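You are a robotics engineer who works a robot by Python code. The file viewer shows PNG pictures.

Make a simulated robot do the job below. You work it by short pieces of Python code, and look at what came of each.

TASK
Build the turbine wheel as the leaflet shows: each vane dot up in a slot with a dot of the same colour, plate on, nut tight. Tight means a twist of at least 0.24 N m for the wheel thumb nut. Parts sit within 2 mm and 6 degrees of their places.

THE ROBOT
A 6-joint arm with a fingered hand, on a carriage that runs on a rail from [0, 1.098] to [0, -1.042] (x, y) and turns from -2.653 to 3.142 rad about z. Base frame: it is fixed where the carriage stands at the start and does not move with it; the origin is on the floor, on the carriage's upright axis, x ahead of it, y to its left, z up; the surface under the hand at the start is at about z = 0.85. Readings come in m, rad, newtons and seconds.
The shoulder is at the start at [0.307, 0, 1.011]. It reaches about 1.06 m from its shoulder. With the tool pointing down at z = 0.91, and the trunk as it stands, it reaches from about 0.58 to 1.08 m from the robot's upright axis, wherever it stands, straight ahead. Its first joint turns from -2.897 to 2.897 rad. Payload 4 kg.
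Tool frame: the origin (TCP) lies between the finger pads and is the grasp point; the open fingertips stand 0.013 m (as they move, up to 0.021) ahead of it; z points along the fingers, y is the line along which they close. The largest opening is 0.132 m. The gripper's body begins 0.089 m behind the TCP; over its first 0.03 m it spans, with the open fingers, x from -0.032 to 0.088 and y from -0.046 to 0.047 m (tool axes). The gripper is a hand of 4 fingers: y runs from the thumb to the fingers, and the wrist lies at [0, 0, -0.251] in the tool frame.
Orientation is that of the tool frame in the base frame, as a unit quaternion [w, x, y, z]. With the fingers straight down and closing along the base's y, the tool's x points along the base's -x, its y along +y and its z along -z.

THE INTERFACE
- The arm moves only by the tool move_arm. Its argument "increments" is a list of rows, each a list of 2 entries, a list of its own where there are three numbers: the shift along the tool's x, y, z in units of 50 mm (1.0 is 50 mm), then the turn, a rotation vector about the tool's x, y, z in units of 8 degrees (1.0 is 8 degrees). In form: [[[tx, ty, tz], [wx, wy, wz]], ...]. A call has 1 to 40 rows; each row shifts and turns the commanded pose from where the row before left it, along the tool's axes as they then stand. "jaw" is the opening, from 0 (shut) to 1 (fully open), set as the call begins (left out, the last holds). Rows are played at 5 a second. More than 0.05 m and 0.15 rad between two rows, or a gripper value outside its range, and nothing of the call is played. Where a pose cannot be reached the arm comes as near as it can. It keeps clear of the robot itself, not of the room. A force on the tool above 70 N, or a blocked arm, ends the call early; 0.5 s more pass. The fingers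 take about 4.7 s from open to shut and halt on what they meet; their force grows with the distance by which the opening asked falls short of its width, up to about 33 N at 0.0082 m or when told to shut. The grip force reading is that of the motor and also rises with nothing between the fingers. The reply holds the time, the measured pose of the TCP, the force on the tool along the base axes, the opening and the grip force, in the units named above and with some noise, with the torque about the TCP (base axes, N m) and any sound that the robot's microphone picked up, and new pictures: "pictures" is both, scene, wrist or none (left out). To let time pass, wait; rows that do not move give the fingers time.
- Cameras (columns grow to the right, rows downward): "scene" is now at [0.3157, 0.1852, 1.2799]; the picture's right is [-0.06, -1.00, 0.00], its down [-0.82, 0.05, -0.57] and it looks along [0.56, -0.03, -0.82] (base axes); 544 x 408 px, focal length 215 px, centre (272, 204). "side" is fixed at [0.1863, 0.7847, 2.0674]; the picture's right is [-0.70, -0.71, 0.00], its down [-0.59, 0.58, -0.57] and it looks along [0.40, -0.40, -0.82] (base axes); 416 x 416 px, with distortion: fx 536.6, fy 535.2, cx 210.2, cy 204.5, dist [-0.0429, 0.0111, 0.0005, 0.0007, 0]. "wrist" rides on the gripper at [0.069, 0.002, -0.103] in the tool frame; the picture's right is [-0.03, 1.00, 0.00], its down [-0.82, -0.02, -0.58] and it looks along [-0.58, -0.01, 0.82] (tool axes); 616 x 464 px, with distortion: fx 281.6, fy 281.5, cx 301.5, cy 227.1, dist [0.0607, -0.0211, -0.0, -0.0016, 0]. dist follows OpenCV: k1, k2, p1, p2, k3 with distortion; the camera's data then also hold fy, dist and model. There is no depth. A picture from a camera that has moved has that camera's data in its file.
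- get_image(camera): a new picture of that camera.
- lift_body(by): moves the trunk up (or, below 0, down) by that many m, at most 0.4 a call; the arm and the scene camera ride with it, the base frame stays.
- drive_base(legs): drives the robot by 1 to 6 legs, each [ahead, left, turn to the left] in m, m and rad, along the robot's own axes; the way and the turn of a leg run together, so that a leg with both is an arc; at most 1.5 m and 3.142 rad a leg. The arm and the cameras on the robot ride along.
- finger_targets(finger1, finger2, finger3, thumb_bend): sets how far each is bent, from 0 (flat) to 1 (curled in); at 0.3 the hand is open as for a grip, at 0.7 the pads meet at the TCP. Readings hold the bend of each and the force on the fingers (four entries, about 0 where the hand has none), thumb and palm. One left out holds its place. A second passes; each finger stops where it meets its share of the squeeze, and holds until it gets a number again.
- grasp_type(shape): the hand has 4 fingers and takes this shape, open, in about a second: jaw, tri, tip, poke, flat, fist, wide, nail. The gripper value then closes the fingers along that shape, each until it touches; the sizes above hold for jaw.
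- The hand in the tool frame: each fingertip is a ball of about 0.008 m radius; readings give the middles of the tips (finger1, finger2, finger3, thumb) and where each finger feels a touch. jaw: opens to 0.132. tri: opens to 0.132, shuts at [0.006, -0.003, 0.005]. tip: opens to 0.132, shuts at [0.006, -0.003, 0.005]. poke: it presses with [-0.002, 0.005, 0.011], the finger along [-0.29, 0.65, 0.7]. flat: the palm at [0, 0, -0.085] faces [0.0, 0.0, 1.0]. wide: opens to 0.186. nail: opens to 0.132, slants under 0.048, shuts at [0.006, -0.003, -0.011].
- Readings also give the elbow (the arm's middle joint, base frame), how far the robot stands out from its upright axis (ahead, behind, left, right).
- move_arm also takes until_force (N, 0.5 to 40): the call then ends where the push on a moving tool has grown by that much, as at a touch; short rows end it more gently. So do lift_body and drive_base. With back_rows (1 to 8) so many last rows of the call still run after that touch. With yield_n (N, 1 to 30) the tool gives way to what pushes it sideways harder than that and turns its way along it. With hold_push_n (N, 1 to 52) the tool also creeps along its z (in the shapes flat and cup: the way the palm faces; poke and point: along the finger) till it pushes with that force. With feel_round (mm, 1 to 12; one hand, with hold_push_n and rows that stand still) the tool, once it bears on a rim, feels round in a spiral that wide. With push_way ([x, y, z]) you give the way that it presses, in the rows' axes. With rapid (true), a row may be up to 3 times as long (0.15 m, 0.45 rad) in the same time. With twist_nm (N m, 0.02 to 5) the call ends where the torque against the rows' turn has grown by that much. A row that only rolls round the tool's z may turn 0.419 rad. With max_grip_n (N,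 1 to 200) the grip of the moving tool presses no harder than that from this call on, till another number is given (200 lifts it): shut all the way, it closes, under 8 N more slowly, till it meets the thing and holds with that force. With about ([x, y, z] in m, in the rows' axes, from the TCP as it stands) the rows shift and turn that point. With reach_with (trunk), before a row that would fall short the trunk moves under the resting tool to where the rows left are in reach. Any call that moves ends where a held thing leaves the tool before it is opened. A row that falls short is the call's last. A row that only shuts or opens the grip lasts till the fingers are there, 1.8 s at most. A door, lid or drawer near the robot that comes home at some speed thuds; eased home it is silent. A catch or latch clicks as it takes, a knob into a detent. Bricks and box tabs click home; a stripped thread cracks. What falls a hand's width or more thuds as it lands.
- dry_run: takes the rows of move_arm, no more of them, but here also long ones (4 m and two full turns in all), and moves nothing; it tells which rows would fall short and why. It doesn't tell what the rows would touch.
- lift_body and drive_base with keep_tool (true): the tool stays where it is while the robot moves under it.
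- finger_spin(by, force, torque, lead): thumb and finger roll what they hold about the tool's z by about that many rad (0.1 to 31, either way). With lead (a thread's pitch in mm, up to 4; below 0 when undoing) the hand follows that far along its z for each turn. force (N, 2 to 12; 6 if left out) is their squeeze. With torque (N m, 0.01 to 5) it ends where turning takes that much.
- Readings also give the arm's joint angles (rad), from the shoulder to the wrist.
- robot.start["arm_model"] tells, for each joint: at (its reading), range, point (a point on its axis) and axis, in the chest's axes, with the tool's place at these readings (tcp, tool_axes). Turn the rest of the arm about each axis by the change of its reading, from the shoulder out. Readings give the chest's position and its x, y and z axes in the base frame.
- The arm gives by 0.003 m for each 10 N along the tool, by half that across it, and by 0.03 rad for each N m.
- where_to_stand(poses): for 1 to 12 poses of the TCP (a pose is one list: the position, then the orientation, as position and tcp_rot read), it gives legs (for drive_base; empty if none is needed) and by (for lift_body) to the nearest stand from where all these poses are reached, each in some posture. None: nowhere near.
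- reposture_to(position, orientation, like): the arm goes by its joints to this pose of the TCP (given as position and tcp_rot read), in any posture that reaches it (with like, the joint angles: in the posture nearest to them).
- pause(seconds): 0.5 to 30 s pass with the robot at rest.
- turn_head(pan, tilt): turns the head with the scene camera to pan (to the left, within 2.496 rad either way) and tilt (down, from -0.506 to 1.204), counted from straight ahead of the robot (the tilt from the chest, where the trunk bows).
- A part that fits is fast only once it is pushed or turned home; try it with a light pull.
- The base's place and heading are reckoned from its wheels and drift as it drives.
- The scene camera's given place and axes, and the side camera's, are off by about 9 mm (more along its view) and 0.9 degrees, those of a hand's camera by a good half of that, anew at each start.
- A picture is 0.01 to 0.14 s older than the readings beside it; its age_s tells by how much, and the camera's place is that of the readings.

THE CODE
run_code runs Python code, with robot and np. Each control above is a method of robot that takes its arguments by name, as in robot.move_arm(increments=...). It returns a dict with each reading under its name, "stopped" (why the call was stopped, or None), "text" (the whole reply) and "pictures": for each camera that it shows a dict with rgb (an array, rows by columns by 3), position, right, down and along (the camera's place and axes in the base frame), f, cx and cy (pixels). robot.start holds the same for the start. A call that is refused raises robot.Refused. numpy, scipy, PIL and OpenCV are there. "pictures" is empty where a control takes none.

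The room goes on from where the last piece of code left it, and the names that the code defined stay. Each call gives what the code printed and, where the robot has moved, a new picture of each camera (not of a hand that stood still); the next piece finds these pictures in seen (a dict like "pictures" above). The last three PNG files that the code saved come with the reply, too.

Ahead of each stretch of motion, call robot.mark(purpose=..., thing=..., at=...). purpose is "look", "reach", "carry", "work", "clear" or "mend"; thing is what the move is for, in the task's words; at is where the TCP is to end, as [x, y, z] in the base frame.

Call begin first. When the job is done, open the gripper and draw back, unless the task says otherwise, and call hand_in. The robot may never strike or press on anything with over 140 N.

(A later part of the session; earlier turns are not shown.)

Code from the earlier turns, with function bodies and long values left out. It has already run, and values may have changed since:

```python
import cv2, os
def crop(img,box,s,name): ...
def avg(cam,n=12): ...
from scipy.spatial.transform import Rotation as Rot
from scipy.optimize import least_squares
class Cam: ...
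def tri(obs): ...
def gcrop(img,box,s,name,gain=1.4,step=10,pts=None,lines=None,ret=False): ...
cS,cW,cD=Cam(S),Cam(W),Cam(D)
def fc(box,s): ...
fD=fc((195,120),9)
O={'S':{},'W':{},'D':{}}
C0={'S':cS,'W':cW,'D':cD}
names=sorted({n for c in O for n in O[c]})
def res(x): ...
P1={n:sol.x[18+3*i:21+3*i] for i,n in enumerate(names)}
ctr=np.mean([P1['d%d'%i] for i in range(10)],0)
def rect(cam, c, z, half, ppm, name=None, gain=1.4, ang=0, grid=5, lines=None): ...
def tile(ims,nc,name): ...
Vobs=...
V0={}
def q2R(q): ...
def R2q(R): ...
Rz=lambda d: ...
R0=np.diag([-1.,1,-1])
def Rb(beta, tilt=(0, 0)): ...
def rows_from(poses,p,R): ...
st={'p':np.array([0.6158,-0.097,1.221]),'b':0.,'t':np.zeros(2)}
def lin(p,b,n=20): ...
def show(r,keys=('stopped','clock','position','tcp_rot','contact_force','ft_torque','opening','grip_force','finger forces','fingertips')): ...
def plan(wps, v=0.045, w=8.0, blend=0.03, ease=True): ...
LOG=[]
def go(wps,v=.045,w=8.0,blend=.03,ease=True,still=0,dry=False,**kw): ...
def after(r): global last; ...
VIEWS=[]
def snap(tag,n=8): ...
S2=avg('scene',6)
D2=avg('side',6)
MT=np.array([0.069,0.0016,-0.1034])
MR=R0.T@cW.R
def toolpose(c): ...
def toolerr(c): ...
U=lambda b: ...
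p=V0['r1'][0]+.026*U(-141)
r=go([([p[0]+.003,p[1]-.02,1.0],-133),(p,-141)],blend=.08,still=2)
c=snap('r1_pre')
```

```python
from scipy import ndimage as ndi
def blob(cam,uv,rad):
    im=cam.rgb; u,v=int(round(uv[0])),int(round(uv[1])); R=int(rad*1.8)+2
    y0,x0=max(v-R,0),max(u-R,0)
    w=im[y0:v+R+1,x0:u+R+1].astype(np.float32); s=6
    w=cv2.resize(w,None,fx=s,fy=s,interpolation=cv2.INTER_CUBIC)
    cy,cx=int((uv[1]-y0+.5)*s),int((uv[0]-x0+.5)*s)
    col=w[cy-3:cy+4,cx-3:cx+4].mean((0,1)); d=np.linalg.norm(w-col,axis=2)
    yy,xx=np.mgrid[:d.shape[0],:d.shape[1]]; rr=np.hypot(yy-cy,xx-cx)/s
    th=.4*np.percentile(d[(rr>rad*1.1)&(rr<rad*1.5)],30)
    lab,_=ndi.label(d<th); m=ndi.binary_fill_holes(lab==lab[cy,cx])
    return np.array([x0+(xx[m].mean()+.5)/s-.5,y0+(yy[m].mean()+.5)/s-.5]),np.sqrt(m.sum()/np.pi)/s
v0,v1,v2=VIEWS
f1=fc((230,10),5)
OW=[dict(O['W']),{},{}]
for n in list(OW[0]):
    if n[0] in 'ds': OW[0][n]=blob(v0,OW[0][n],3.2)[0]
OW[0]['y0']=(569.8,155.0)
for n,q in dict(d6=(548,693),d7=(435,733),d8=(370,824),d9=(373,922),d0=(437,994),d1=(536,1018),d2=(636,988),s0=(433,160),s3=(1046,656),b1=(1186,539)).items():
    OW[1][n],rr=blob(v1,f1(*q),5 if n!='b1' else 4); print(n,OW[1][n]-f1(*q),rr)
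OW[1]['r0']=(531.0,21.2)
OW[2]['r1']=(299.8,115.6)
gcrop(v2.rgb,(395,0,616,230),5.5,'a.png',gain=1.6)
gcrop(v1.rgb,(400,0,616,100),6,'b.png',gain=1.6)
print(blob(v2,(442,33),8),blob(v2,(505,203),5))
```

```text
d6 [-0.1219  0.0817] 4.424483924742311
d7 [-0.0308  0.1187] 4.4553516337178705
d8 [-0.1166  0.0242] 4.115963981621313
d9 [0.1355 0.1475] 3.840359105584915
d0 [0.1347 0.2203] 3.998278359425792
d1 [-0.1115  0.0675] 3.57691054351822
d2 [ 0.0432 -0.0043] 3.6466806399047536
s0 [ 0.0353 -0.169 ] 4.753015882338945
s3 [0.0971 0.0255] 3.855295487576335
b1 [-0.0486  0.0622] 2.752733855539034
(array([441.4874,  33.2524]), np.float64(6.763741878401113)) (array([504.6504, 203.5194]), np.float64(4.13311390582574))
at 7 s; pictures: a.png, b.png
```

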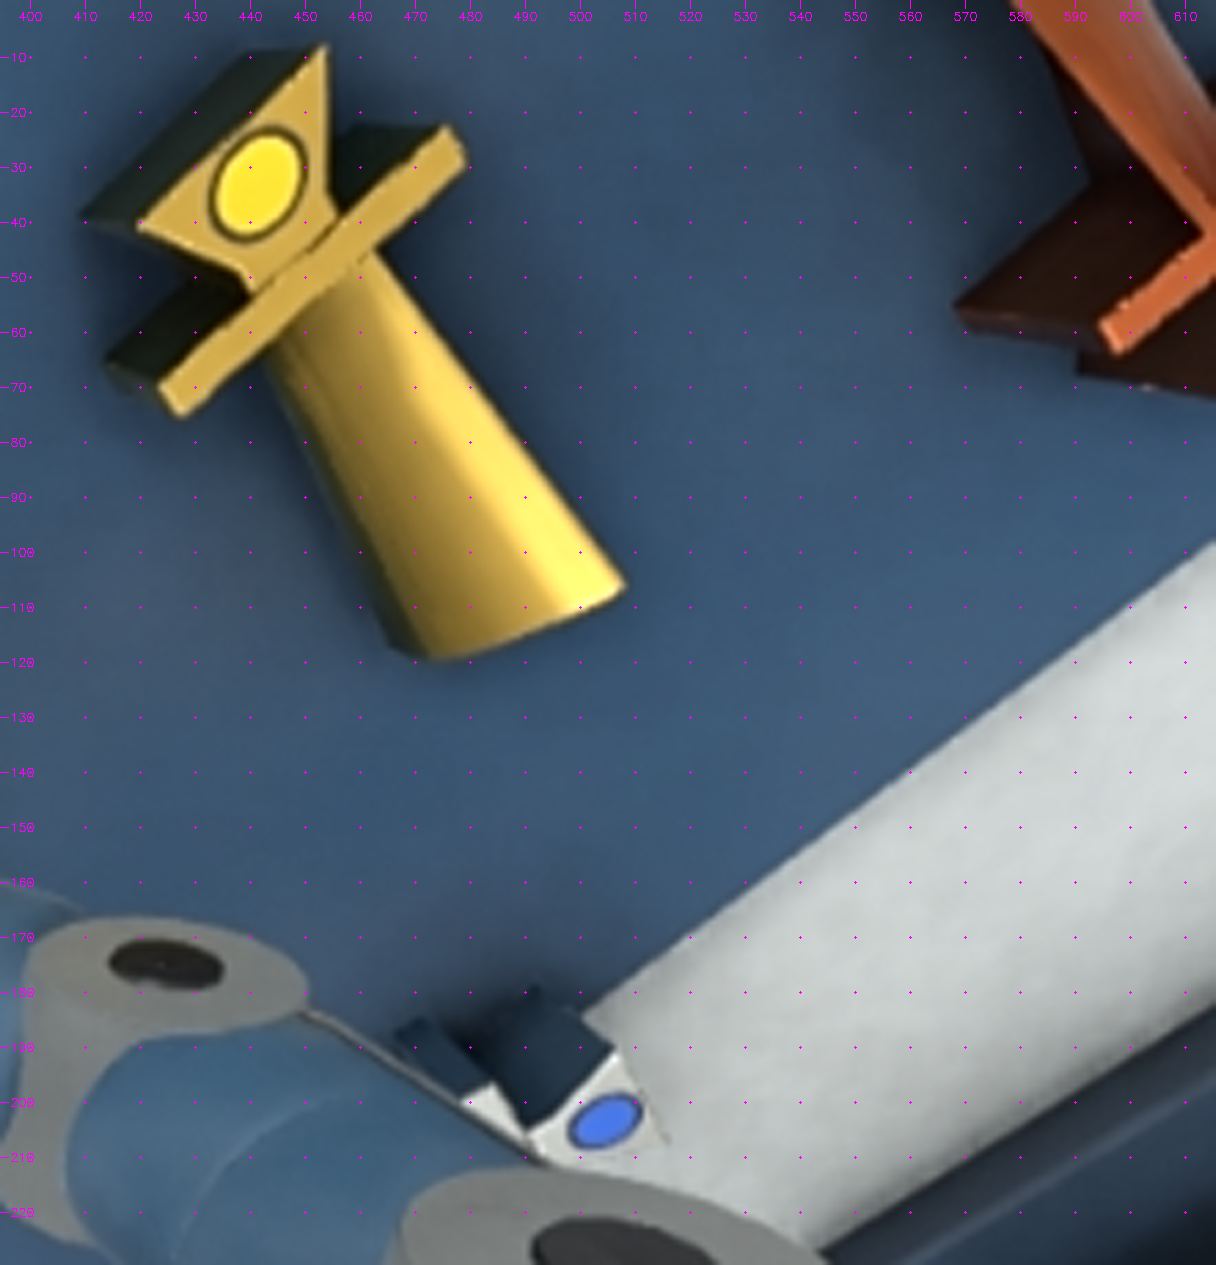

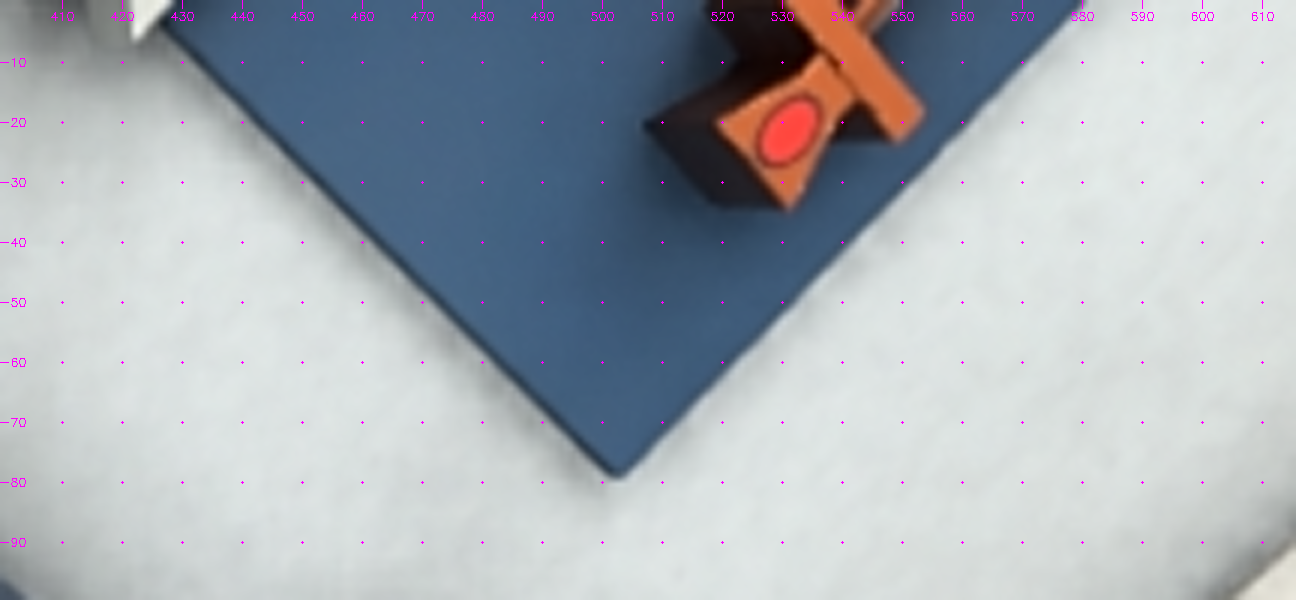

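```python
fa=fc((395,0),5.5); fb=fc((200,60),6); fcx=fc((495-70,0),9); fd=fc((430,100),9); fe=fc((400,0),6)
OW[2].update({'y0':(441.5,33.25),'b2':(504.65,203.5)})
OW[1]['m2']=fe(618,479)
for n,q in {'RT+':(326,43),'RT-':(135,226),'N+':(328,192),'N-':(243,272),'IT+':(447,123),'OT+':(468,159),'IT-':(157,386),'OT-':(181,420),'RB-':(77,215),'IB-':(102,361)}.items(): OW[2]['y0:'+n]=fa(*q)
for n,q in {'RT-':(505,275),'RT+':(698,282),'RB-':(517,234),'RB+':(689,241),'IT-':(458,409),'IT+':(739,419),'OT-':(457,452),'OT+':(737,465),'IB-':(472,360),'IB+':(729,369),'N-':(551,378),'N+':(645,383)}.items(): OW[2]['r1:'+n]=fb(*q)
for n,q in {'RT+':(848,183),'RT-':(959,318),'IT-':(1122,215),'OT-':(1163,168),'RB+':(738,186)}.items(): OW[1]['r0:'+n]=fcx(*q)
for n,q in {'OT+':(1098,323),'IT+':(1117,355),'OB+':(950,305),'RB+':(1075,372)}.items(): OW[2]['r0:'+n]=fa(*q)
for n,q in {'RT-':(249,138),'RT+':(422,88),'IT-':(197,263),'OT-':(199,299),'RB-':(183,102),'RB+':(345,54)}.items(): OW[1]['b1:'+n]=fd(*q)
for n,q in {'RT-':(616,1050),'RT+':(669,1142),'RB-':(536,984)}.items(): OW[2]['b2:'+n]=fa(*q)
for n,(a,b,c_,d) in Vobs.items():
    O['S'][n]=a;O['D'][n]=c_
def vpt(n,g):
    a,wb,wn,xn,t,wp,H,xd,wbb,ab=g
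    if n=='': return np.array([-xd,0,0])
    s=1 if n[-1]=='+' else -1
    return np.array({'RT':[-a,s*wb,0],'RB':[-ab,s*wbb,-H],'N':[-xn,s*wn,0],'IT':[-t,s*wp,0],'OT':[t,s*wp,0],'IB':[-t,s*wp,-H],'OB':[t,s*wp,-H]}[n[:-1]])
def vR(b,pitch=0,roll=0): return Rot.from_euler('ZYX',[b,pitch,roll],degrees=True).as_matrix()
class Pack:
    def __init__(s,d): s.k=list(d); s.n=np.cumsum([0]+[len(np.atleast_1d(d[k])) for k in s.k]); s.x=np.concatenate([np.atleast_1d(d[k]) for k in s.k]).astype(float)
    def un(s,x): return {k:x[s.n[i]:s.n[i+1]] for i,k in enumerate(s.k)}
par={'he':np.zeros(6),'S':np.zeros(6),'D':np.zeros(6),'hub':np.r_[ctr,0.,.033],'g':np.array([.0135,.008,.004,.004,.002,.013,.018,.009,.008,.0135])}
for i in range(3): par['v%d'%i]=np.zeros(6)
for n in names:
    if n[0] in 'smnp': par[n]=P1[n]
for n,(p,an) in V0.items(): par[n]=np.r_[p+.009*U(an),an,0]
def point(n,q):
    if n[0]=='d': h=q['hub']; return h[:3]+h[4]*U(h[3]-90+36*int(n[1]))
    if n[0] in 'ryb': v=q[n[:2]]; return v[:3]+vR(v[3],v[4])@vpt(n[3:],q['g'])
    return q[n]
def resBA(x,verbose=False):
    q=pk.un(x); r=[]
    r+=list(q['he'][:3]/.0033)+list(q['he'][3:]/.0055)
    for c in 'SD':
        cam=C0[c].adj(q[c]); r+=list(q[c][:3]/.006)+list(q[c][3:]/.01)
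        ns=list(O[c]); e=cam.proj(np.array([point(n,q) for n in ns]))-np.array([O[c][n] for n in ns])
        r+=list((e/np.array([.15 if n[0]=='d' else .35 for n in ns])[:,None]).ravel())
        if verbose: print(c,e.std())
    for i,ow in enumerate(OW):
        d=q['v%d'%i]; cam=VIEWS[i].adj(q['he']).adj(d); r+=list(d[:3]/.0004)+list(d[3:]/.001)
        if not ow: continue
        ns=list(ow); e=cam.proj(np.array([point(n,q) for n in ns]))-np.array([ow[n] for n in ns])
        r+=list((e/np.array([.12 if n[0]=='d' else .35 for n in ns])[:,None]).ravel())
        if verbose: print(i,e.std(),[(n,v.round(1)) for n,v in zip(ns,e) if abs(v).max()>.8])
    for grp in 'sm':
        z=np.array([q[grp+str(i)][2] for i in range(4)]); r+=list((z-z.mean())/.0001)
    for grp in (['r0','r1','y0','b3'],['y1','y2','y3','b0','b1']):
        z=np.array([q[n][2] for n in grp]); r+=list((z-z.mean())/.0002)
    for n in V0: r+=[(q[n][3]-V0[n][1])/4,q[n][4]/4]
    return np.array(r)
pk=Pack(par); sol=least_squares(resBA,pk.x,x_scale='jac',loss='soft_l1',f_scale=2); Q=pk.un(sol.x); resBA(sol.x,True)
sd=pk.un(np.sqrt(np.diag(np.linalg.inv(sol.jac.T@sol.jac))))
for k in Q: print(k,Q[k],'+-',sd[k])
cam=v2.adj(Q['he']); p,R=toolpose(v2)
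tips=np.array(last['fingertips'])@R.T+p
def ballline(cam,c,r):
    d=c-cam.pos; d/=np.linalg.norm(d); a=np.cross(d,[1,0,0]); a/=np.linalg.norm(a); b=np.cross(d,a); t=np.linspace(0,2*np.pi,40)
    return cam.proj(c+r*(np.outer(np.cos(t),a)+np.outer(np.sin(t),b)))
gcrop(v2.rgb,(160,80,440,290),4.5,'a.png',gain=1.6,pts=cam.proj(tips),lines=[ballline(cam,t,.008) for t in tips])
```

```text
S 0.16392315025413987
D 0.14871801059039447
0 0.0958302012269269 []
1 0.11379760569219297 []
2 0.2967882078154966 [('y0:N-', array([-1., -0.]))]
he [ 0.0007 -0.0001  0.0006 -0.0043 -0.0022 -0.0032] +- [0.0009 0.0018 0.0023 0.0022 0.0021 0.0027]
S [-0.0156 -0.0022  0.0022  0.     -0.0021  0.0046] +- [0.002  0.0023 0.0024 0.003  0.003  0.0028]
D [ 0.0029 -0.0014 -0.0018 -0.004  -0.0001 -0.0022] +- [0.0045 0.0044 0.0038 0.0031 0.0031 0.003 ]
hub [0.7293 0.0775 0.9164 0.2148 0.0329] +- [0.0005 0.0005 0.0029 0.1773 0.0001]
g [0.0135 0.0084 0.004  0.0046 0.0019 0.0129 0.0169 0.0089 0.0082 0.0135] +- [0.0001 0.0001 0.0001 0.0001 0.0001 0.0001 0.0002 0.0001 0.0001 0.0001]
v0 [-0.0001 -0.0002  0.0001  0.0001 -0.0001 -0.    ] +- [0.0004 0.0004 0.0004 0.0009 0.0009 0.0009]
v1 [ 0.0001  0.0002 -0.0002 -0.0003 -0.     -0.0002] +- [0.0004 0.0004 0.0004 0.0009 0.0009 0.0009]
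v2 [-0.     -0.      0.0001  0.      0.      0.0001] +- [0.0004 0.0004 0.0004 0.001  0.001  0.001 ]
m0 [0.6222 0.5102 0.8557] +- [0.0014 0.0013 0.0031]
m1 [0.6242 0.2218 0.8557] +- [0.0007 0.0008 0.0031]
m2 [0.8137 0.2228 0.8557] +- [0.0008 0.0006 0.0031]
m3 [0.8122 0.5116 0.8557] +- [0.0016 0.0013 0.0031]
nh [0.8616 0.0096 0.8728] +- [0.0013 0.0008 0.0033]
ph [ 0.7274 -0.1732  0.872 ] +- [0.0014 0.001  0.0034]
s0 [0.6532 0.1532 0.8653] +- [0.0006 0.0006 0.003 ]
s1 [0.6537 0.0014 0.8653] +- [0.0008 0.0008 0.003 ]
s2 [0.8057 0.0019 0.8653] +- [0.001  0.0008 0.003 ]
s3 [0.8048 0.1538 0.8653] +- [0.0007 0.0006 0.003 ]
r0 [ 0.7846  0.2636  0.8741 89.6886 -0.4904] +- [0.0005 0.0005 0.003  0.4258 0.5916]
r1 [   0.6603    0.3552    0.8741 -144.0828   -0.4527] +- [0.0008 0.0007 0.003  0.3247 0.5215]
y0 [  0.7335   0.3217   0.874  -97.5447   0.0791] +- [0.0006 0.0006 0.003  0.3525 0.6548]
y1 [ 0.8946  0.3623  0.8709 21.3753 -1.1558] +- [0.0015 0.0012 0.0031 4.     3.8493]
y2 [  0.9202   0.4981   0.8709 113.9214   0.9429] +- [0.0019 0.0014 0.0031 4.     3.8227]
y3 [  0.6557   0.5343   0.8709 134.6695  -1.5203] +- [0.0016 0.0014 0.003  4.     3.8303]
b0 [   0.6094   -0.0282    0.8709 -138.4881    0.7932] +- [0.001  0.0009 0.003  4.     3.7203]
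b1 [  0.8124   0.1771   0.8709 -39.9459  -0.9344] +- [0.0006 0.0005 0.003  0.7784 1.0411]
b2 [  0.6953   0.2261   0.8747 170.4142   0.1583] +- [0.0006 0.0006 0.003  1.0053 1.0159]
b3 [  0.6859   0.4555   0.8741 -63.5819   1.5166] +- [0.0014 0.0012 0.003  4.     3.8115]
at 7 s; pictures: a.png
```

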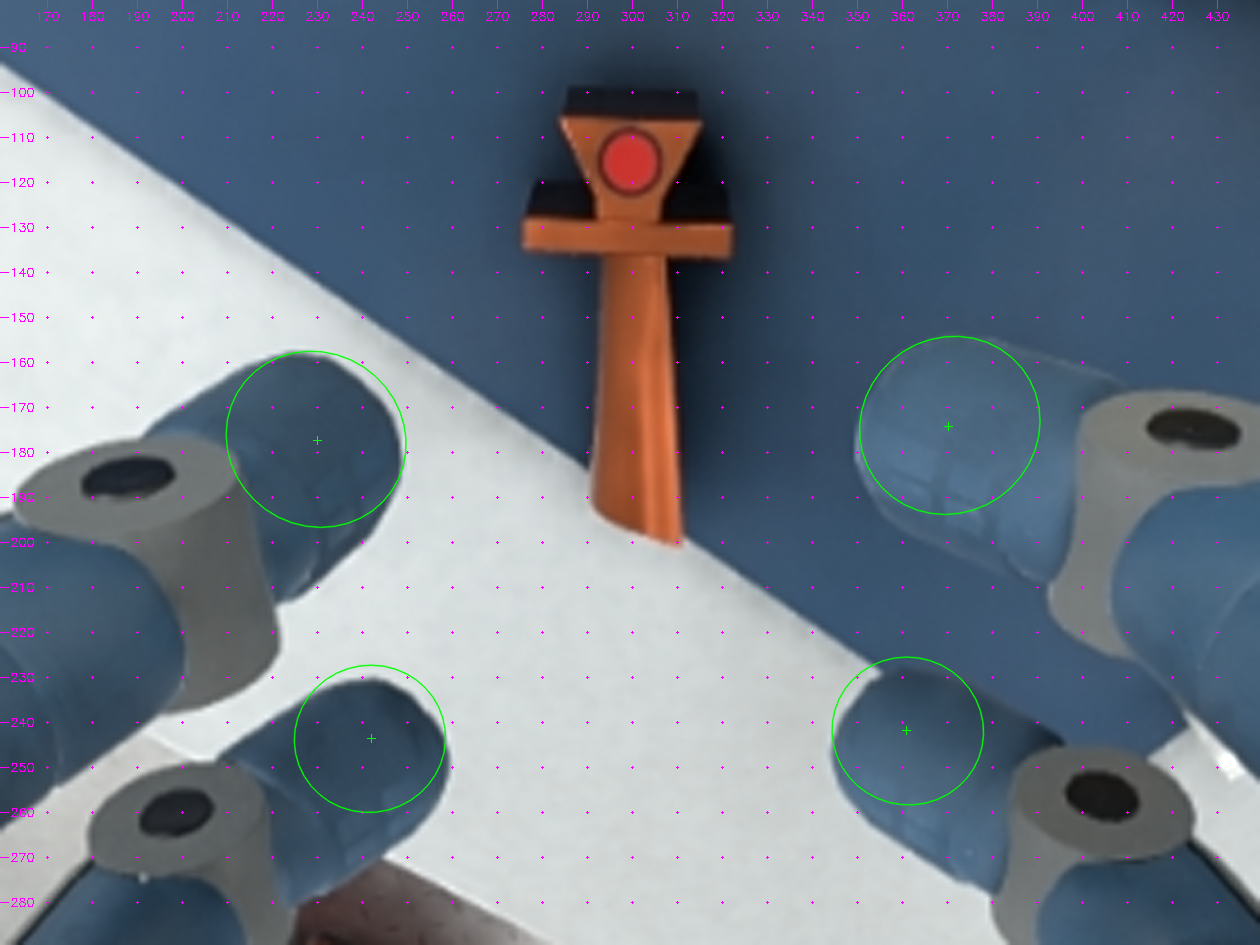

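```python
HE=Q['he'].copy(); HUB=Q['hub'].copy()
def top_poly(g):
    a,wb,wn,xn,t,wp,H,xd=g[:8]
    h=[(-a,wb),(-xn,wn),(-t,wn),(-t,wp),(t,wp)]
    P=h+[(x,-y) for x,y in h[::-1]]; P.append(P[0])
    return np.c_[np.array(P),np.zeros(len(P))]
SB=lambda i:HUB[3]-90+36*i
ims=[]
for i in (6,7,8,9,0,1):
    ims.append(rect(v1.adj(HE).adj(Q['v1']),HUB[:3]+.045*U(SB(i)),HUB[2],.016,14,ang=np.radians(SB(i)),gain=1.5))
tile(ims,3,'a.png')
m=np.mean([rect(v1.adj(HE).adj(Q['v1']),HUB[:3]+.045*U(SB(i)),HUB[2],.016,22,ang=np.radians(SB(i)),gain=1.5,grid=2).astype(float) for i in (6,7,8,9,0,1)],0).astype(np.uint8)
v=Q['r1']
m2=rect(v2.adj(HE).adj(Q['v2']),v[:3]-.0095*U(v[3]),v[2],.016,22,ang=np.radians(v[3]),gain=1.8,grid=2)
tile([m,m2],2,'b.png')
```

```text
at 7 s; pictures: a.png, b.png
```

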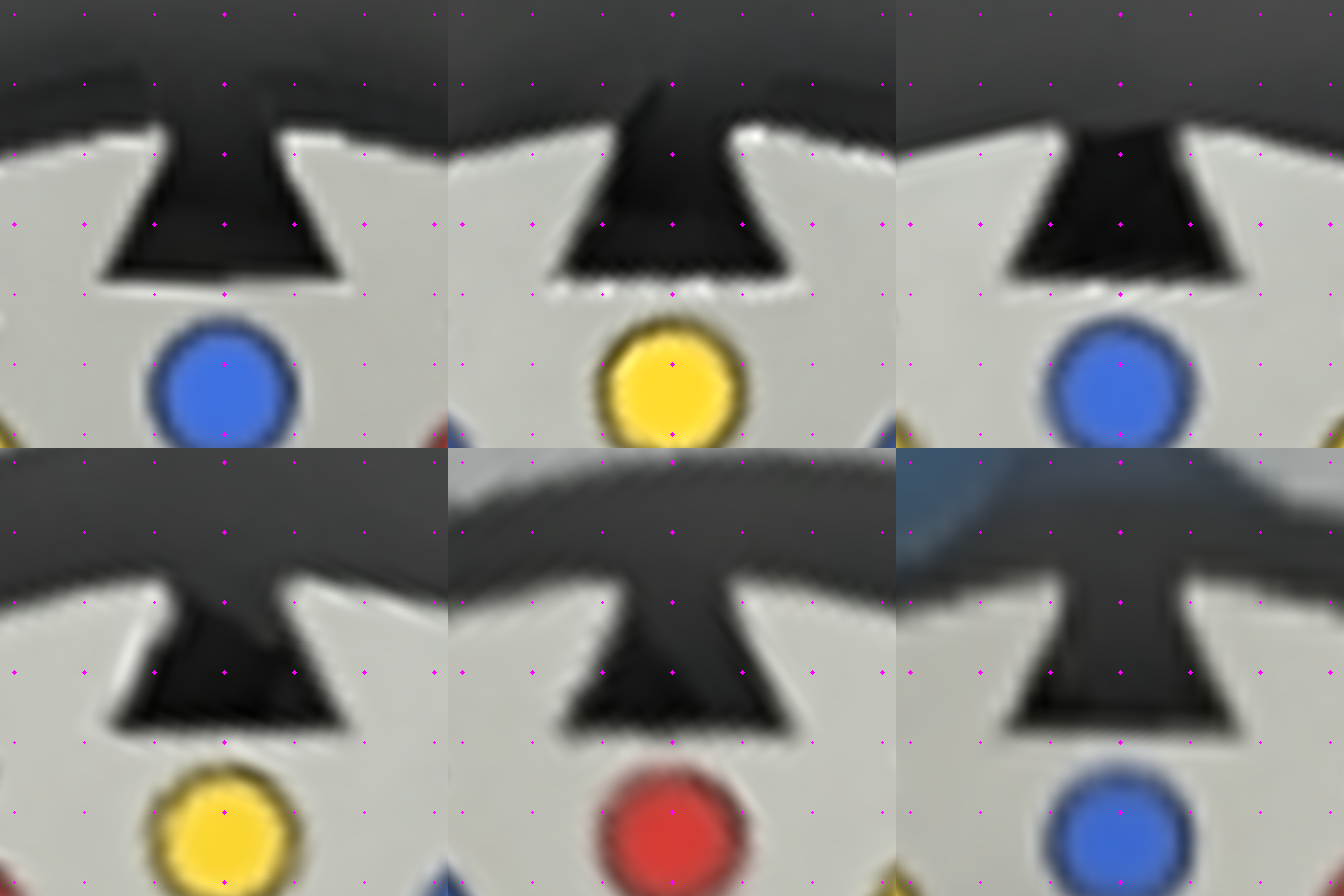

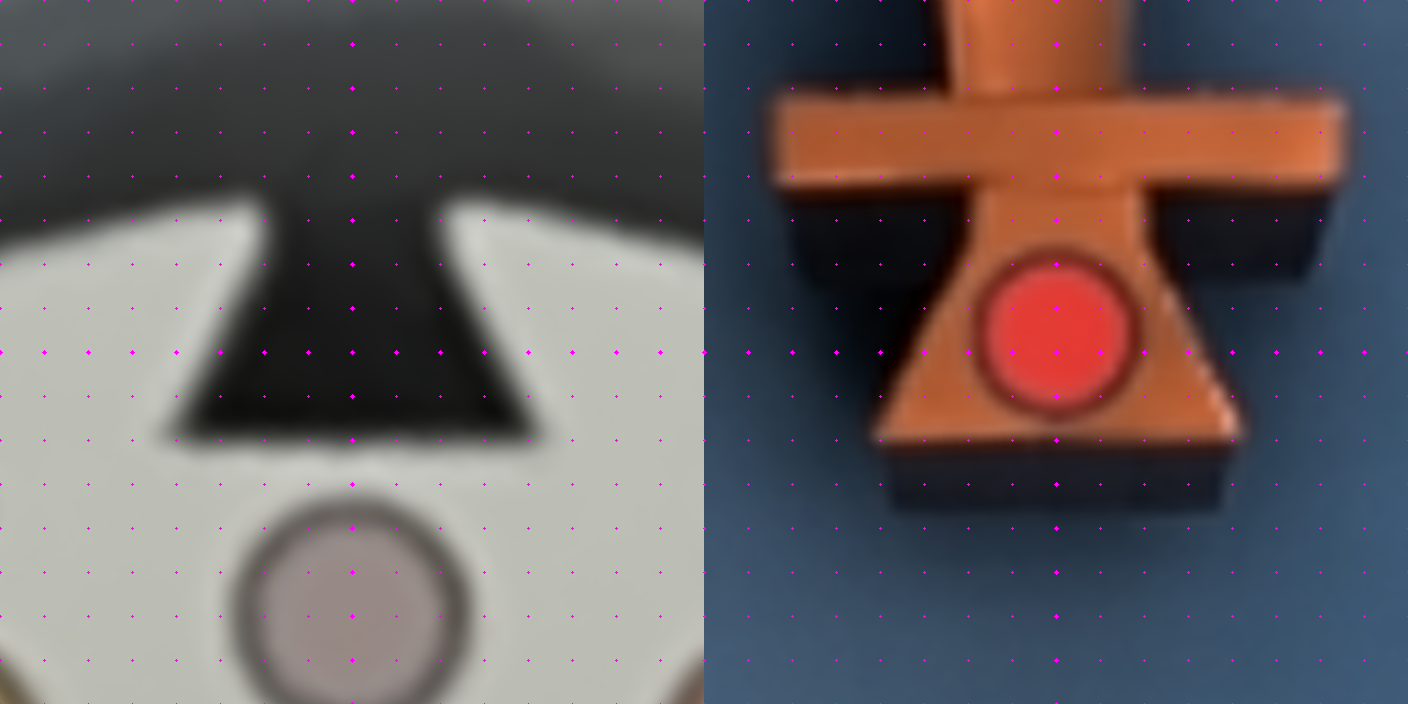

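```python
v=Q['r1']
tgt=v[:3]+.018*U(v[3])+[0,0,.001]
e,_=toolerr(v2)
r=go([(tgt-e/1000*.7,v[3])],v=.02,jaw=.033/.132,still=2); print(r['fingertips'])
c=snap('r1_at'); print(toolerr(c),(toolpose(c)[0]-tgt)*1000)
def vlines(cam,p,R,g):
    T=top_poly(g); B=T-[0,0,g[6]]
    t=np.linspace(0,2*np.pi,30); C=np.c_[-g[7]+.0036*np.cos(t),.0036*np.sin(t),0*t]
    return [cam.proj(L@R.T+p) for L in (T,C,B[-2:],B[2:4],B[6:8])]
cam=c.adj(HE); p,R=toolpose(c); tips=np.array(last['fingertips'])@R.T+p
gcrop(c.rgb,(210,110,390,270),7,'a.png',gain=1.6,pts=cam.proj(tips),lines=vlines(cam,v[:3],vR(v[3]),Q['g']))
```

```text
t 8.2 stop None pos [0.6467 0.3435 0.874 ] err mm [ 0.9 -0.3 -0.8] deg [ 0.04 -0.11 -0.03] F [0.2, -0.2, -1.3] T [0.01, -0.05, -0.01] open 0.0334 grip 0.1
[[0.0181, 0.0234, 0.0048], [-0.0176, 0.0237, 0.0057], [-0.0186, -0.024, 0.0048], [0.0171, -0.0235, 0.0041]]
(array([ 0.97, -0.37,  0.39]), array([-0.05, -0.03, -0.05])) [ 1.103  -1.2331  0.0648]
at 8 s; pictures: scene, wrist, side, a.png
```

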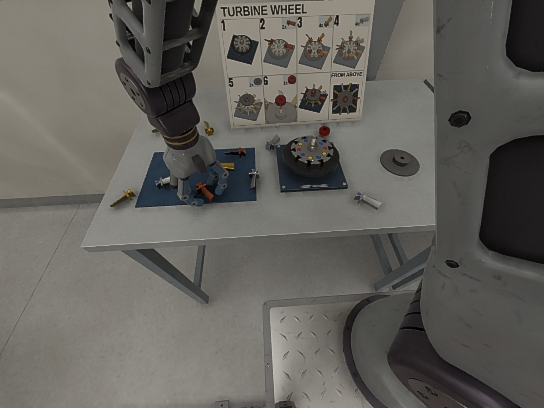

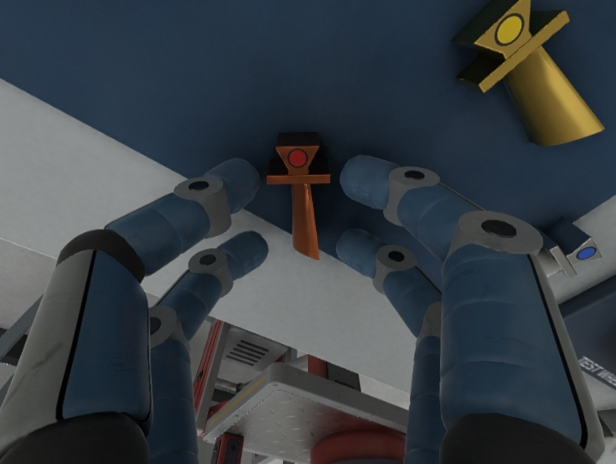

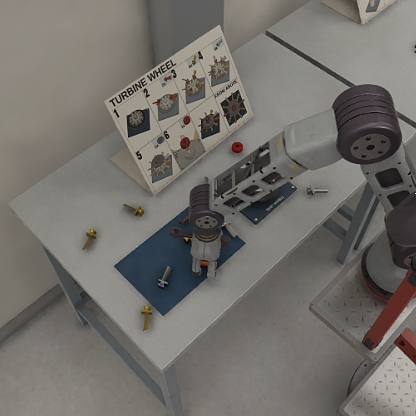

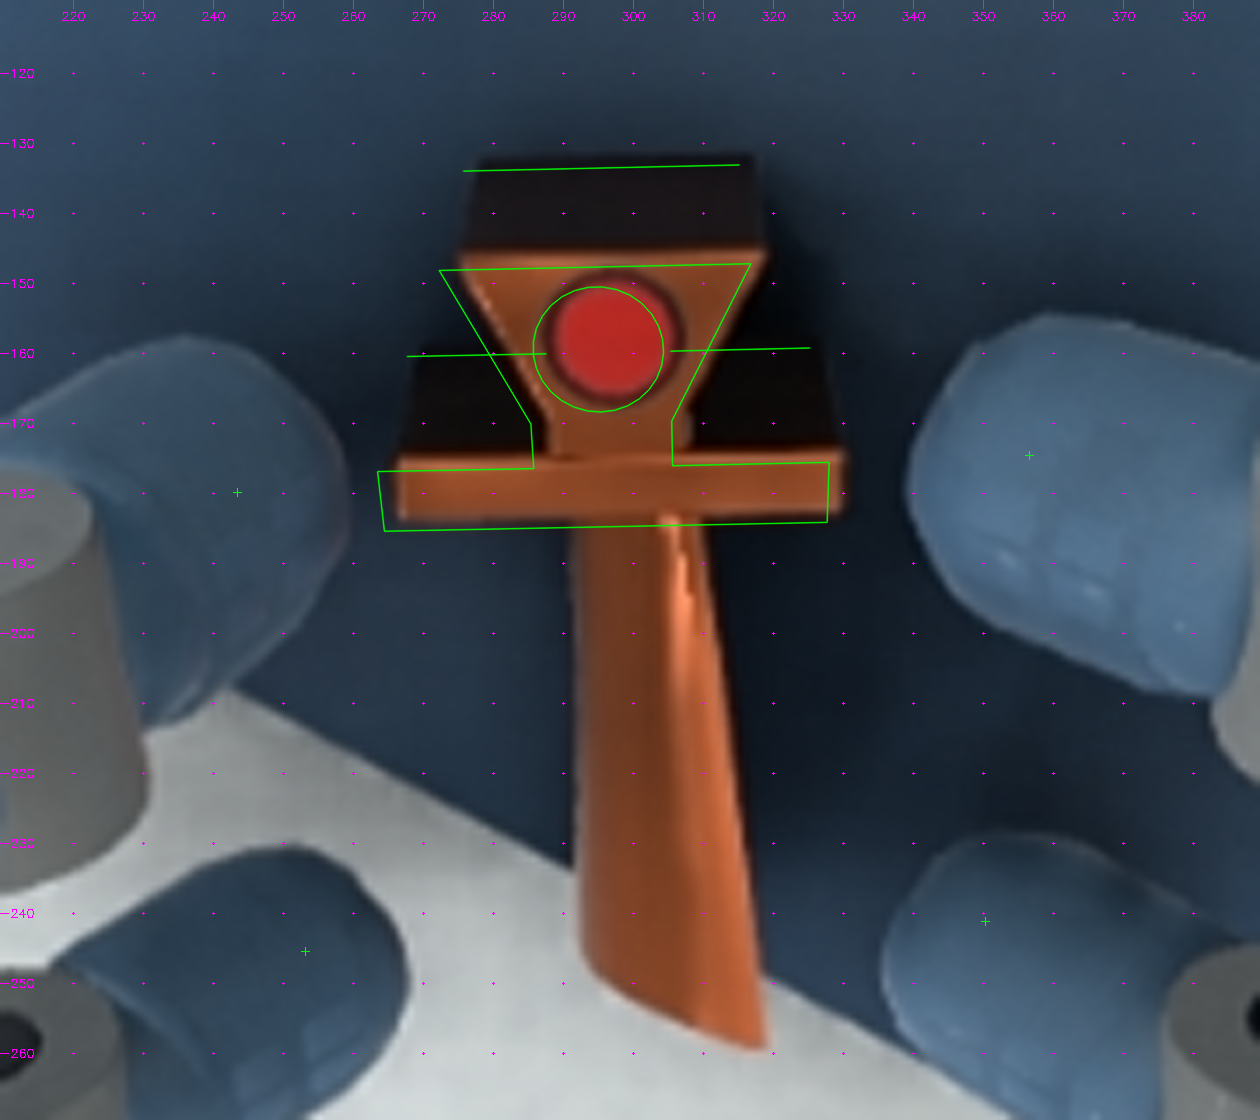

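```python
Z=[[0,0,0],[0,0,0]]
r=after(robot.move_arm(increments=[Z],jaw=.021/.132,max_grip_n=16)); print(r['text'])
c=snap('r1_grip'); print(toolerr(c))
gcrop(c.rgb,(210,110,390,270),7,'a.png',gain=1.8)
```

```text
t 9.5 stop None pos [0.6466 0.3433 0.8743] err mm [ 0.8 -0.5 -0.5] deg [ 0.04 -0.11 -0.03] F [1.0, -0.9, 0.9] T [0.01, 0.05, -0.05] open 0.0224 grip 7.6
clock: 9.5
position: [0.6466, 0.3433, 0.8743]
tcp_rot: [0.0, 0.951, 0.308, 0.001]
contact_force: [1.0, -0.9, 0.9]
mean force: [0.04, 0.04, 0.07]
ft_torque: [0.01, 0.05, -0.05]
opening: 0.0224
grip_force: 7.6
shape: tip
bend: [0.65, 0.69, 0.71, 0.63]
finger forces: [7.9, 2.2, 2.0, 0.1, 8.7, 0.0]
fingertips: [[0.0177, 0.0184, 0.0039], [-0.0177, 0.0108, 0.003], [-0.0178, -0.0086, 0.0006], [0.0184, -0.019, 0.0049]]
touch: [[0.019, 0.0117, 0.0037], [-0.0188, 0.0045, 0.0019], [-0.0232, -0.0051, 0.0083], [0.0194, -0.0147, 0.0045]]
joint angles: [-0.791, 0.408, 0.0, 2.018, 0.0, 0.716, 1.735]
elbow: [0.4502, 0.1469, 1.3851]
joints allow a turn about the tool's z of: [1.222, -4.712]
trunk travel left (down, up): [-0.325, 0.303]
robot x, y, heading: [-0.0011, 0.0008, 0.0]
stands out: [0.73, 0.3, 1.328, 1.272]
chest position: [0.3063, 0.0015, 1.0111]
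chest axes: [[1.0, -0.0001, 0.0], [0.0001, 1.0, 0.0], [0.0, 0.0, 1.0]]
head pan, tilt: [-0.061, 0.97]
(array([ 0.96, -0.6 ,  0.7 ]), array([-0.05, -0.01, -0.03]))
at 10 s; pictures: scene, wrist, side, a.png
```

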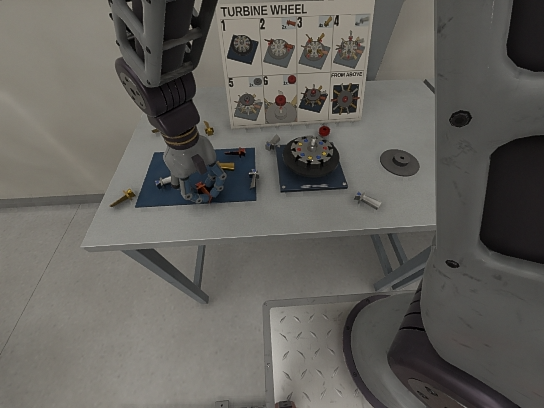

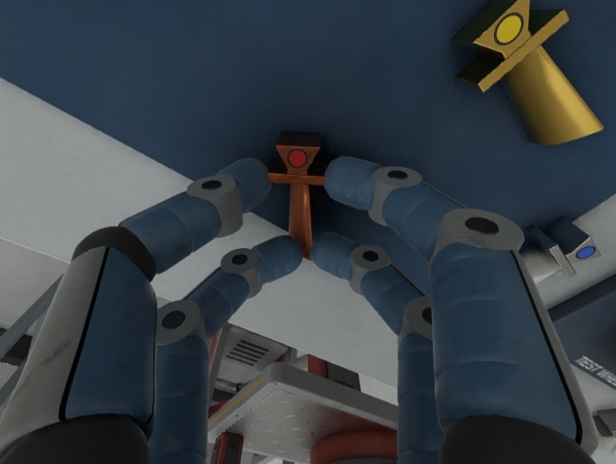

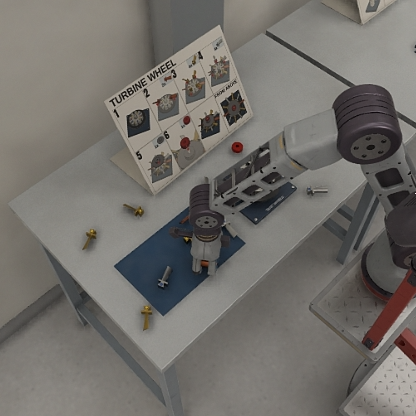

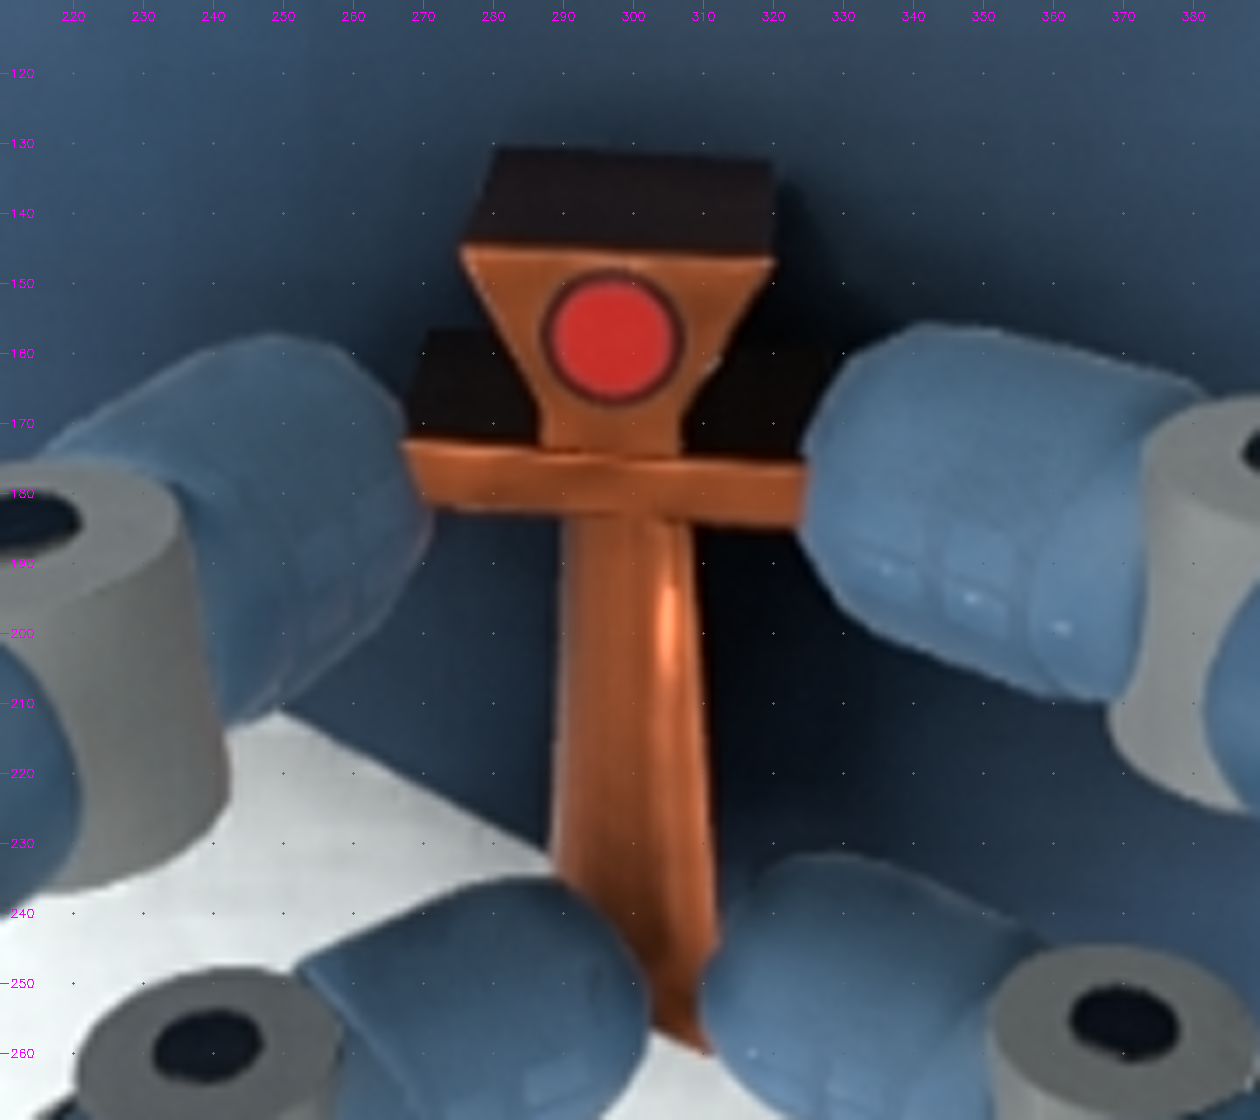

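```python
G=Q['g'].copy()
def seg(a,b,pol,step=.0005,trim=.0007,tag=''):
    a=np.array(a,float);b=np.array(b,float);L=np.linalg.norm(b-a);t=(b-a)/L
    n=step if step>=1 else max(1,int(round((L-2*trim)/step)))
    return [(a+t*s,t,pol,tag) for s in np.linspace(trim,L-trim,n)]
def circ(c,r,pol,n,tag=''):
    return [(np.array(c)+r*np.array([np.cos(t),np.sin(t),0]),np.array([-np.sin(t),np.cos(t),0]),pol,tag) for t in np.linspace(0,2*np.pi,n,endpoint=False)]
def mk(E): return dict(P=np.array([e[0] for e in E]),T=np.array([e[1] for e in E]),pol=np.array([e[2] for e in E]),tag=np.array([e[3] for e in E]))
# pol +1: brighter on the left of the direction (seen from above)
def vane_edges(g,held=False,rd=.0036):
    a,wb,wn,xn,t,wp,H,xd,wbb,ab=g; E=[]; we=wp-(.003 if held else 0)
    E+=seg([-a,wb,0],[-a,-wb,0],1,24,.001,'back')
    E+=seg([-ab,wbb,-H],[-ab,-wbb,-H],0,24,.001,'bot')
    for s in (1,-1):
        E+=seg([-xn,s*wn,0],[-a,s*wb,0],s,14,.001,'flank')
        E+=seg([-t,s*we,0],[-t,s*(wn+.0005),0],s,12,tag='pin')
        E+=seg([t,s*.0055,0],[t,s*we,0],s,10,tag='pout')
        if not held: E+=seg([t,s*wp,0],[-t,s*wp,0],s,5,.001,tag='pend')
        E+=seg([-a,s*wb,-.003],[-ab,s*wbb,-H+.003],0,8,tag='vert')
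        E+=seg([-t,s*.0085,-H],[-t,s*wp,-H],0,6,tag='pbot')
    E+=circ([-xd,0,0],rd,9,36,'dot')
    return mk(E)
def find_edges(cam,P,T,pol,rng,minc=5):
    uv=cam.proj(P); t=cam.proj(P+T*1e-4)-uv; t/=np.linalg.norm(t,axis=1)[:,None]
    n=np.c_[t[:,1],-t[:,0]]  # left of direction as seen in the picture
    s=np.arange(-rng-1.5,rng+1.51,.1); im=np.asarray(cam.rgb,np.float32)
    prof=0
    for k in (-.6,0,.6):
        X=(uv[:,0,None]+k*t[:,0,None]+n[:,0,None]*s).astype(np.float32);Y=(uv[:,1,None]+k*t[:,1,None]+n[:,1,None]*s).astype(np.float32)
        prof=prof+cv2.remap(im,X,Y,cv2.INTER_CUBIC,borderMode=cv2.BORDER_REPLICATE)/3
    g=ndi.gaussian_filter1d(prof,5,axis=1,order=1)*10
    mag=np.linalg.norm(g,axis=2)
    sg=np.sign(g@np.array([1.5,1,.5]))
    sc=np.where(pol[:,None]==0,mag,np.where(sg==pol[:,None],mag,0))
    ridge=ndi.gaussian_filter1d(prof.max(2)-prof.max(2).mean(1)[:,None],6,axis=1,order=2)*100
    sc=np.where(pol[:,None]==9,ridge,sc)
    pk_=(sc[:,1:-1]>=sc[:,:-2])&(sc[:,1:-1]>sc[:,2:])&(abs(s[1:-1])<=rng)
    val=np.where(pk_,sc[:,1:-1],0); j=(val*np.exp(-.5*(s[1:-1]/rng)**2*2)).argmax(1); m=val[np.arange(len(j)),j]
    ok=(m>minc)&(uv[:,0]>3)&(uv[:,1]>3)&(uv[:,0]<im.shape[1]-4)&(uv[:,1]<im.shape[0]-4)
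    return uv+n*s[j+1][:,None],n,ok,m
def edgefit(cams,model,x0,prior,rngs=(4,2.5,1.5,1.2),masks=None,xp=None):
    x=np.array(x0,float); xp=x.copy() if xp is None else np.array(xp,float); prior=np.array(prior,float)
    for rng in rngs:
        M=model(x); F=[]
        for i,cam in enumerate(cams):
            q,n,ok,m=find_edges(cam,M['P'],M['T'],M['pol'],rng)
            if masks is not None and masks[i] is not None:
                u=np.round(cam.proj(M['P'])).astype(int); ok&=masks[i][np.clip(u[:,1],0,masks[i].shape[0]-1),np.clip(u[:,0],0,masks[i].shape[1]-1)]
            F.append((q,n,ok,np.minimum(1,m/15)))
        def rs(x):
            P=model(x)['P']
            return np.concatenate([(((cam.proj(P)-q)*n).sum(1)*w)[ok]/.25 for cam,(q,n,ok,w) in zip(cams,F)])
        k=max(1,rng*.8)
        def rr(x):
            e=rs(x); return np.r_[np.sign(e)*k*np.sqrt(np.log1p((e/k)**2)),(x-xp)/prior]
        s=least_squares(rr,x,x_scale=prior); x=s.x
    e=rs(x)*.25; tags=np.concatenate([M['tag'][f[2]] for f in F])
    info=dict(n=len(e),inl=int((abs(e)<.4).sum()),med=float(np.median(abs(e))),sd=np.sqrt(np.diag(np.linalg.inv(s.jac.T@s.jac))),F=F,by={str(t):(round(float(np.median(e[tags==t])),2),int((tags==t).sum())) for t in set(tags)})
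    return x,info
def xf(M,p,R): return dict(M,P=M['P']@R.T+p,T=M['T']@R.T)
# shape from the two views in which the vane stood upright
v3,v4=VIEWS[3],VIEWS[4]
for vv,nm in ((v2,'r1'),(v3,'r1'),(v2,'y0'),(v3,'y0')):
    def model(x):
        g=x[4:14].copy(); g[9]=g[0]
        return xf(vane_edges(g,rd=x[14]),x[:3],vR(x[3]))
    x,inf=edgefit([vv.adj(HE)],model,np.r_[Q[nm][:4],G,.0036],np.r_[.003,.003,1e-5,5,[.0003]*6,.001,[.0003]*4])
    print(x[:4],(x[4:]*1000).round(2),inf['n'],inf['inl'],inf['med'])
```

```text
[   0.6601    0.3552    0.8741 -144.168 ] [13.6   8.44  4.13  4.56  1.97 12.83 16.83  8.84  8.04 13.55  3.57] 188 181 0.09118007815979359
[   0.6613    0.3549    0.8741 -144.1203] [13.59  8.48  4.02  4.61  1.92 12.79 17.01  8.85  8.12 13.55  3.61] 182 179 0.09260288686878415
[  0.7335   0.3217   0.874  -97.9441] [13.53  8.29  3.97  4.63  1.9  12.94 17.34  8.89  8.3  13.55  3.59] 192 187 0.1083826999062211
[  0.7337   0.3217   0.874  -97.8174] [13.57  8.23  2.9   5.35  1.93 12.93 17.06  8.79  8.09 13.55  3.84] 118 103 0.10877726752543519
at 10 s; pictures: none, as the robot has not moved
```

```python
G=np.array([13.55,8.4,4.05,4.6,1.93,12.85,17.05,8.86,8.15,13.55])/1000
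VE=vane_edges(G); VH=vane_edges(G,True)
def toolcam(c):
    # camera in a level hand frame (x along blade = tool -x, y = tool y, z up), origin TCP
    k=c.copy(); k.pos=R0@MT; k.R=R0@MR; return k.adj(HE)
def inhand(c,x0=(-.018,0,-.001,0,0,0),name='a.png'):
    k=toolcam(c)
    best=None
    for dy in (0,-3,3):
        xs=np.array(x0,float); xs[3]+=dy
        x,inf=edgefit([k],lambda x:xf(VH,x[:3],vR(*x[3:])),xs,[.003,.003,.003,8,8,8],rngs=(5,3.5,2.5,1.5,1.2))
        if best is None or inf['inl']>best[1]['inl']: best=(x,inf)
    x,inf=best
    print('in hand mm',(x[:3]*1000).round(2),'yaw,pitch,roll',x[3:].round(2),'n',inf['n'],inf['inl'],round(inf['med'],2))
    if name: gcrop(c.rgb,(230,100,370,220),8,name,gain=1.8,lines=vlines(k,x[:3],vR(*x[3:]),G))
    return x
IH=inhand(v4)
print('post',tri([(v0.adj(HE),(426,177)),(v1.adj(HE),(342,201)),(cD.adj(Q['D']),fD(560,432))]))
```

```text
in hand mm [-18.94  -1.23  -0.07] yaw,pitch,roll [-2.62  0.52  3.94] n 175 159 0.1
post [0.7285 0.0775 0.9504]
at 10 s; pictures: a.png
```

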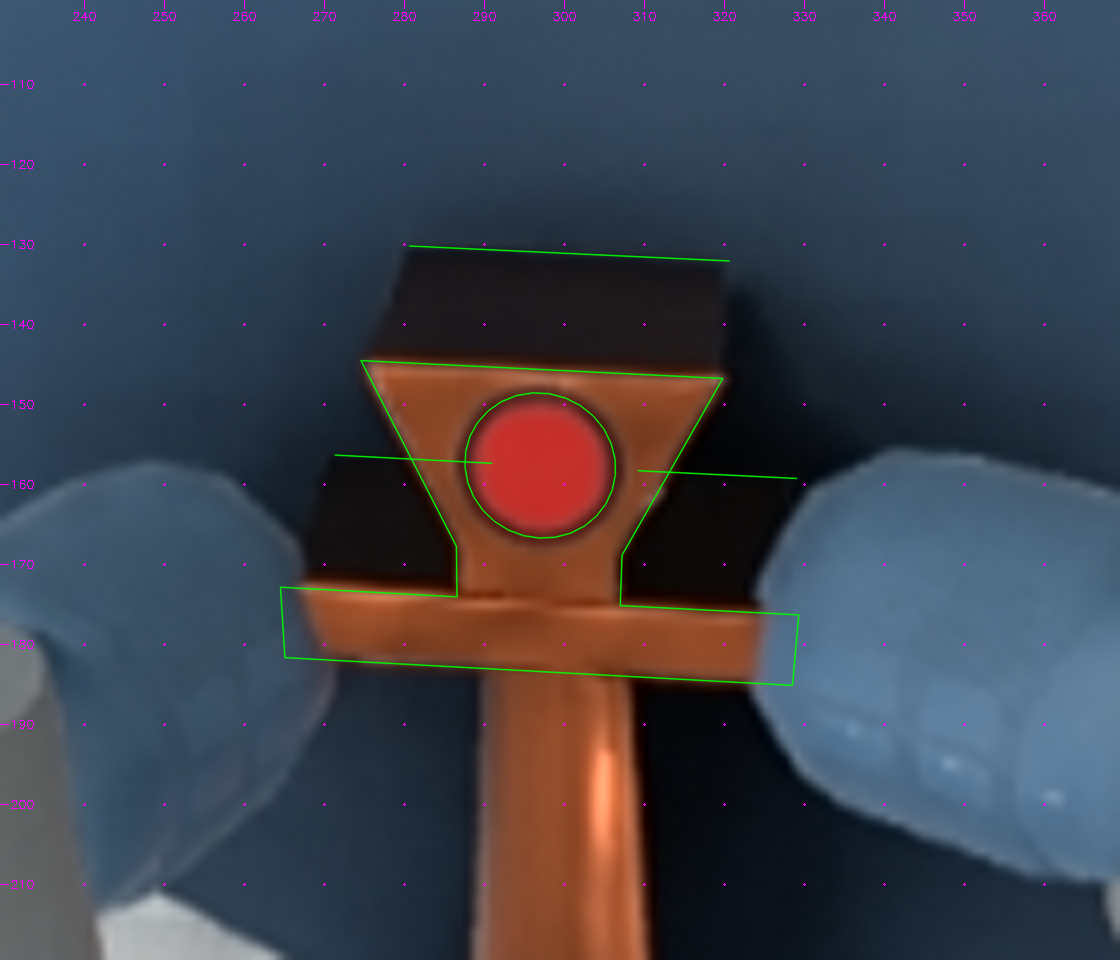

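```python
RP=.0546; HV=.0175
def decomp(R,b0):
    s=least_squares(lambda x:Rot.from_matrix(Rb(x[0],x[1:]).T@R).as_rotvec(),[b0,0,0]); return s.x[0],s.x[1:]
def tool_for(pv,bv,ih):
    Rh=vR(bv)@vR(*ih[3:]).T; b,t=decomp(Rh@R0,bv); return (pv-Rh@ih[:3],b,t)
BS={0:-90,1:-54,2:-18,3:18,4:54,5:90,6:-234,7:-198,8:-162,9:-126}
def slotpose(i,h): b=BS[i]+HUB[3]; return HUB[:3]+RP*U(b)+[0,0,HV+h],b
T=tool_for(*slotpose(0,.012),IH); print(T)
robot.mark(purpose='carry',thing='red vane',at=[float(v) for v in T[0]-[0,0,.02]])
p=st['p']
w=[(p+[0,0,.10],st['b']),([.72,.10,1.0],T[1]-8,T[2]),(np.r_[T[0][:2],1.0],T[1],T[2]),T]
print(go(w,dry=True,blend=.05,v=.04))
r=go(w,blend=.05,v=.04,still=1); print(r['finger forces'],r['fingertips'])
c=snap('s0_hover'); print(toolerr(c)); IH=inhand(c,IH)
```

```text
(array([0.7317, 0.0041, 0.946 ]), np.float64(-87.14243372581018), array([ 3.9573, -0.342 ]))
('every row is in reach\nfingertips at the last pose, as now bent (base frame): [[0.749, 0.022, 0.94], [0.744, -0.014, 0.942], [0.725, -0.015, 0.945], [0.712, 0.022, 0.942]]', 14)
t 10.8 stop stopped in row 5: the held thing left the tool; the commanded pose is now the measured one pos [0.6603 0.2985 0.9768] err mm [-71.4 294.4  30.8] deg [ -0.99  -3.26 -48.07] F [-0.7, 0.5, -1.2] T [0.02, 0.02, 0.04] open 0.0199 grip 0.0
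[0.0, 0.0, 0.0, 0.1, 0.1, 0.1] [[0.0176, 0.0173, 0.0049], [-0.018, 0.0179, 0.0049], [-0.0182, -0.0176, 0.0047], [0.019, -0.0185, 0.0054]]
(array([-72.35, 294.18,  32.02]), array([ -1.01,  -3.13, -47.98]))
in hand mm [-17.02  -2.67  -0.07] yaw,pitch,roll [-32.37   8.2   22.88] n 31 27 0.03
at 11 s; pictures: scene, wrist, side, a.png
```

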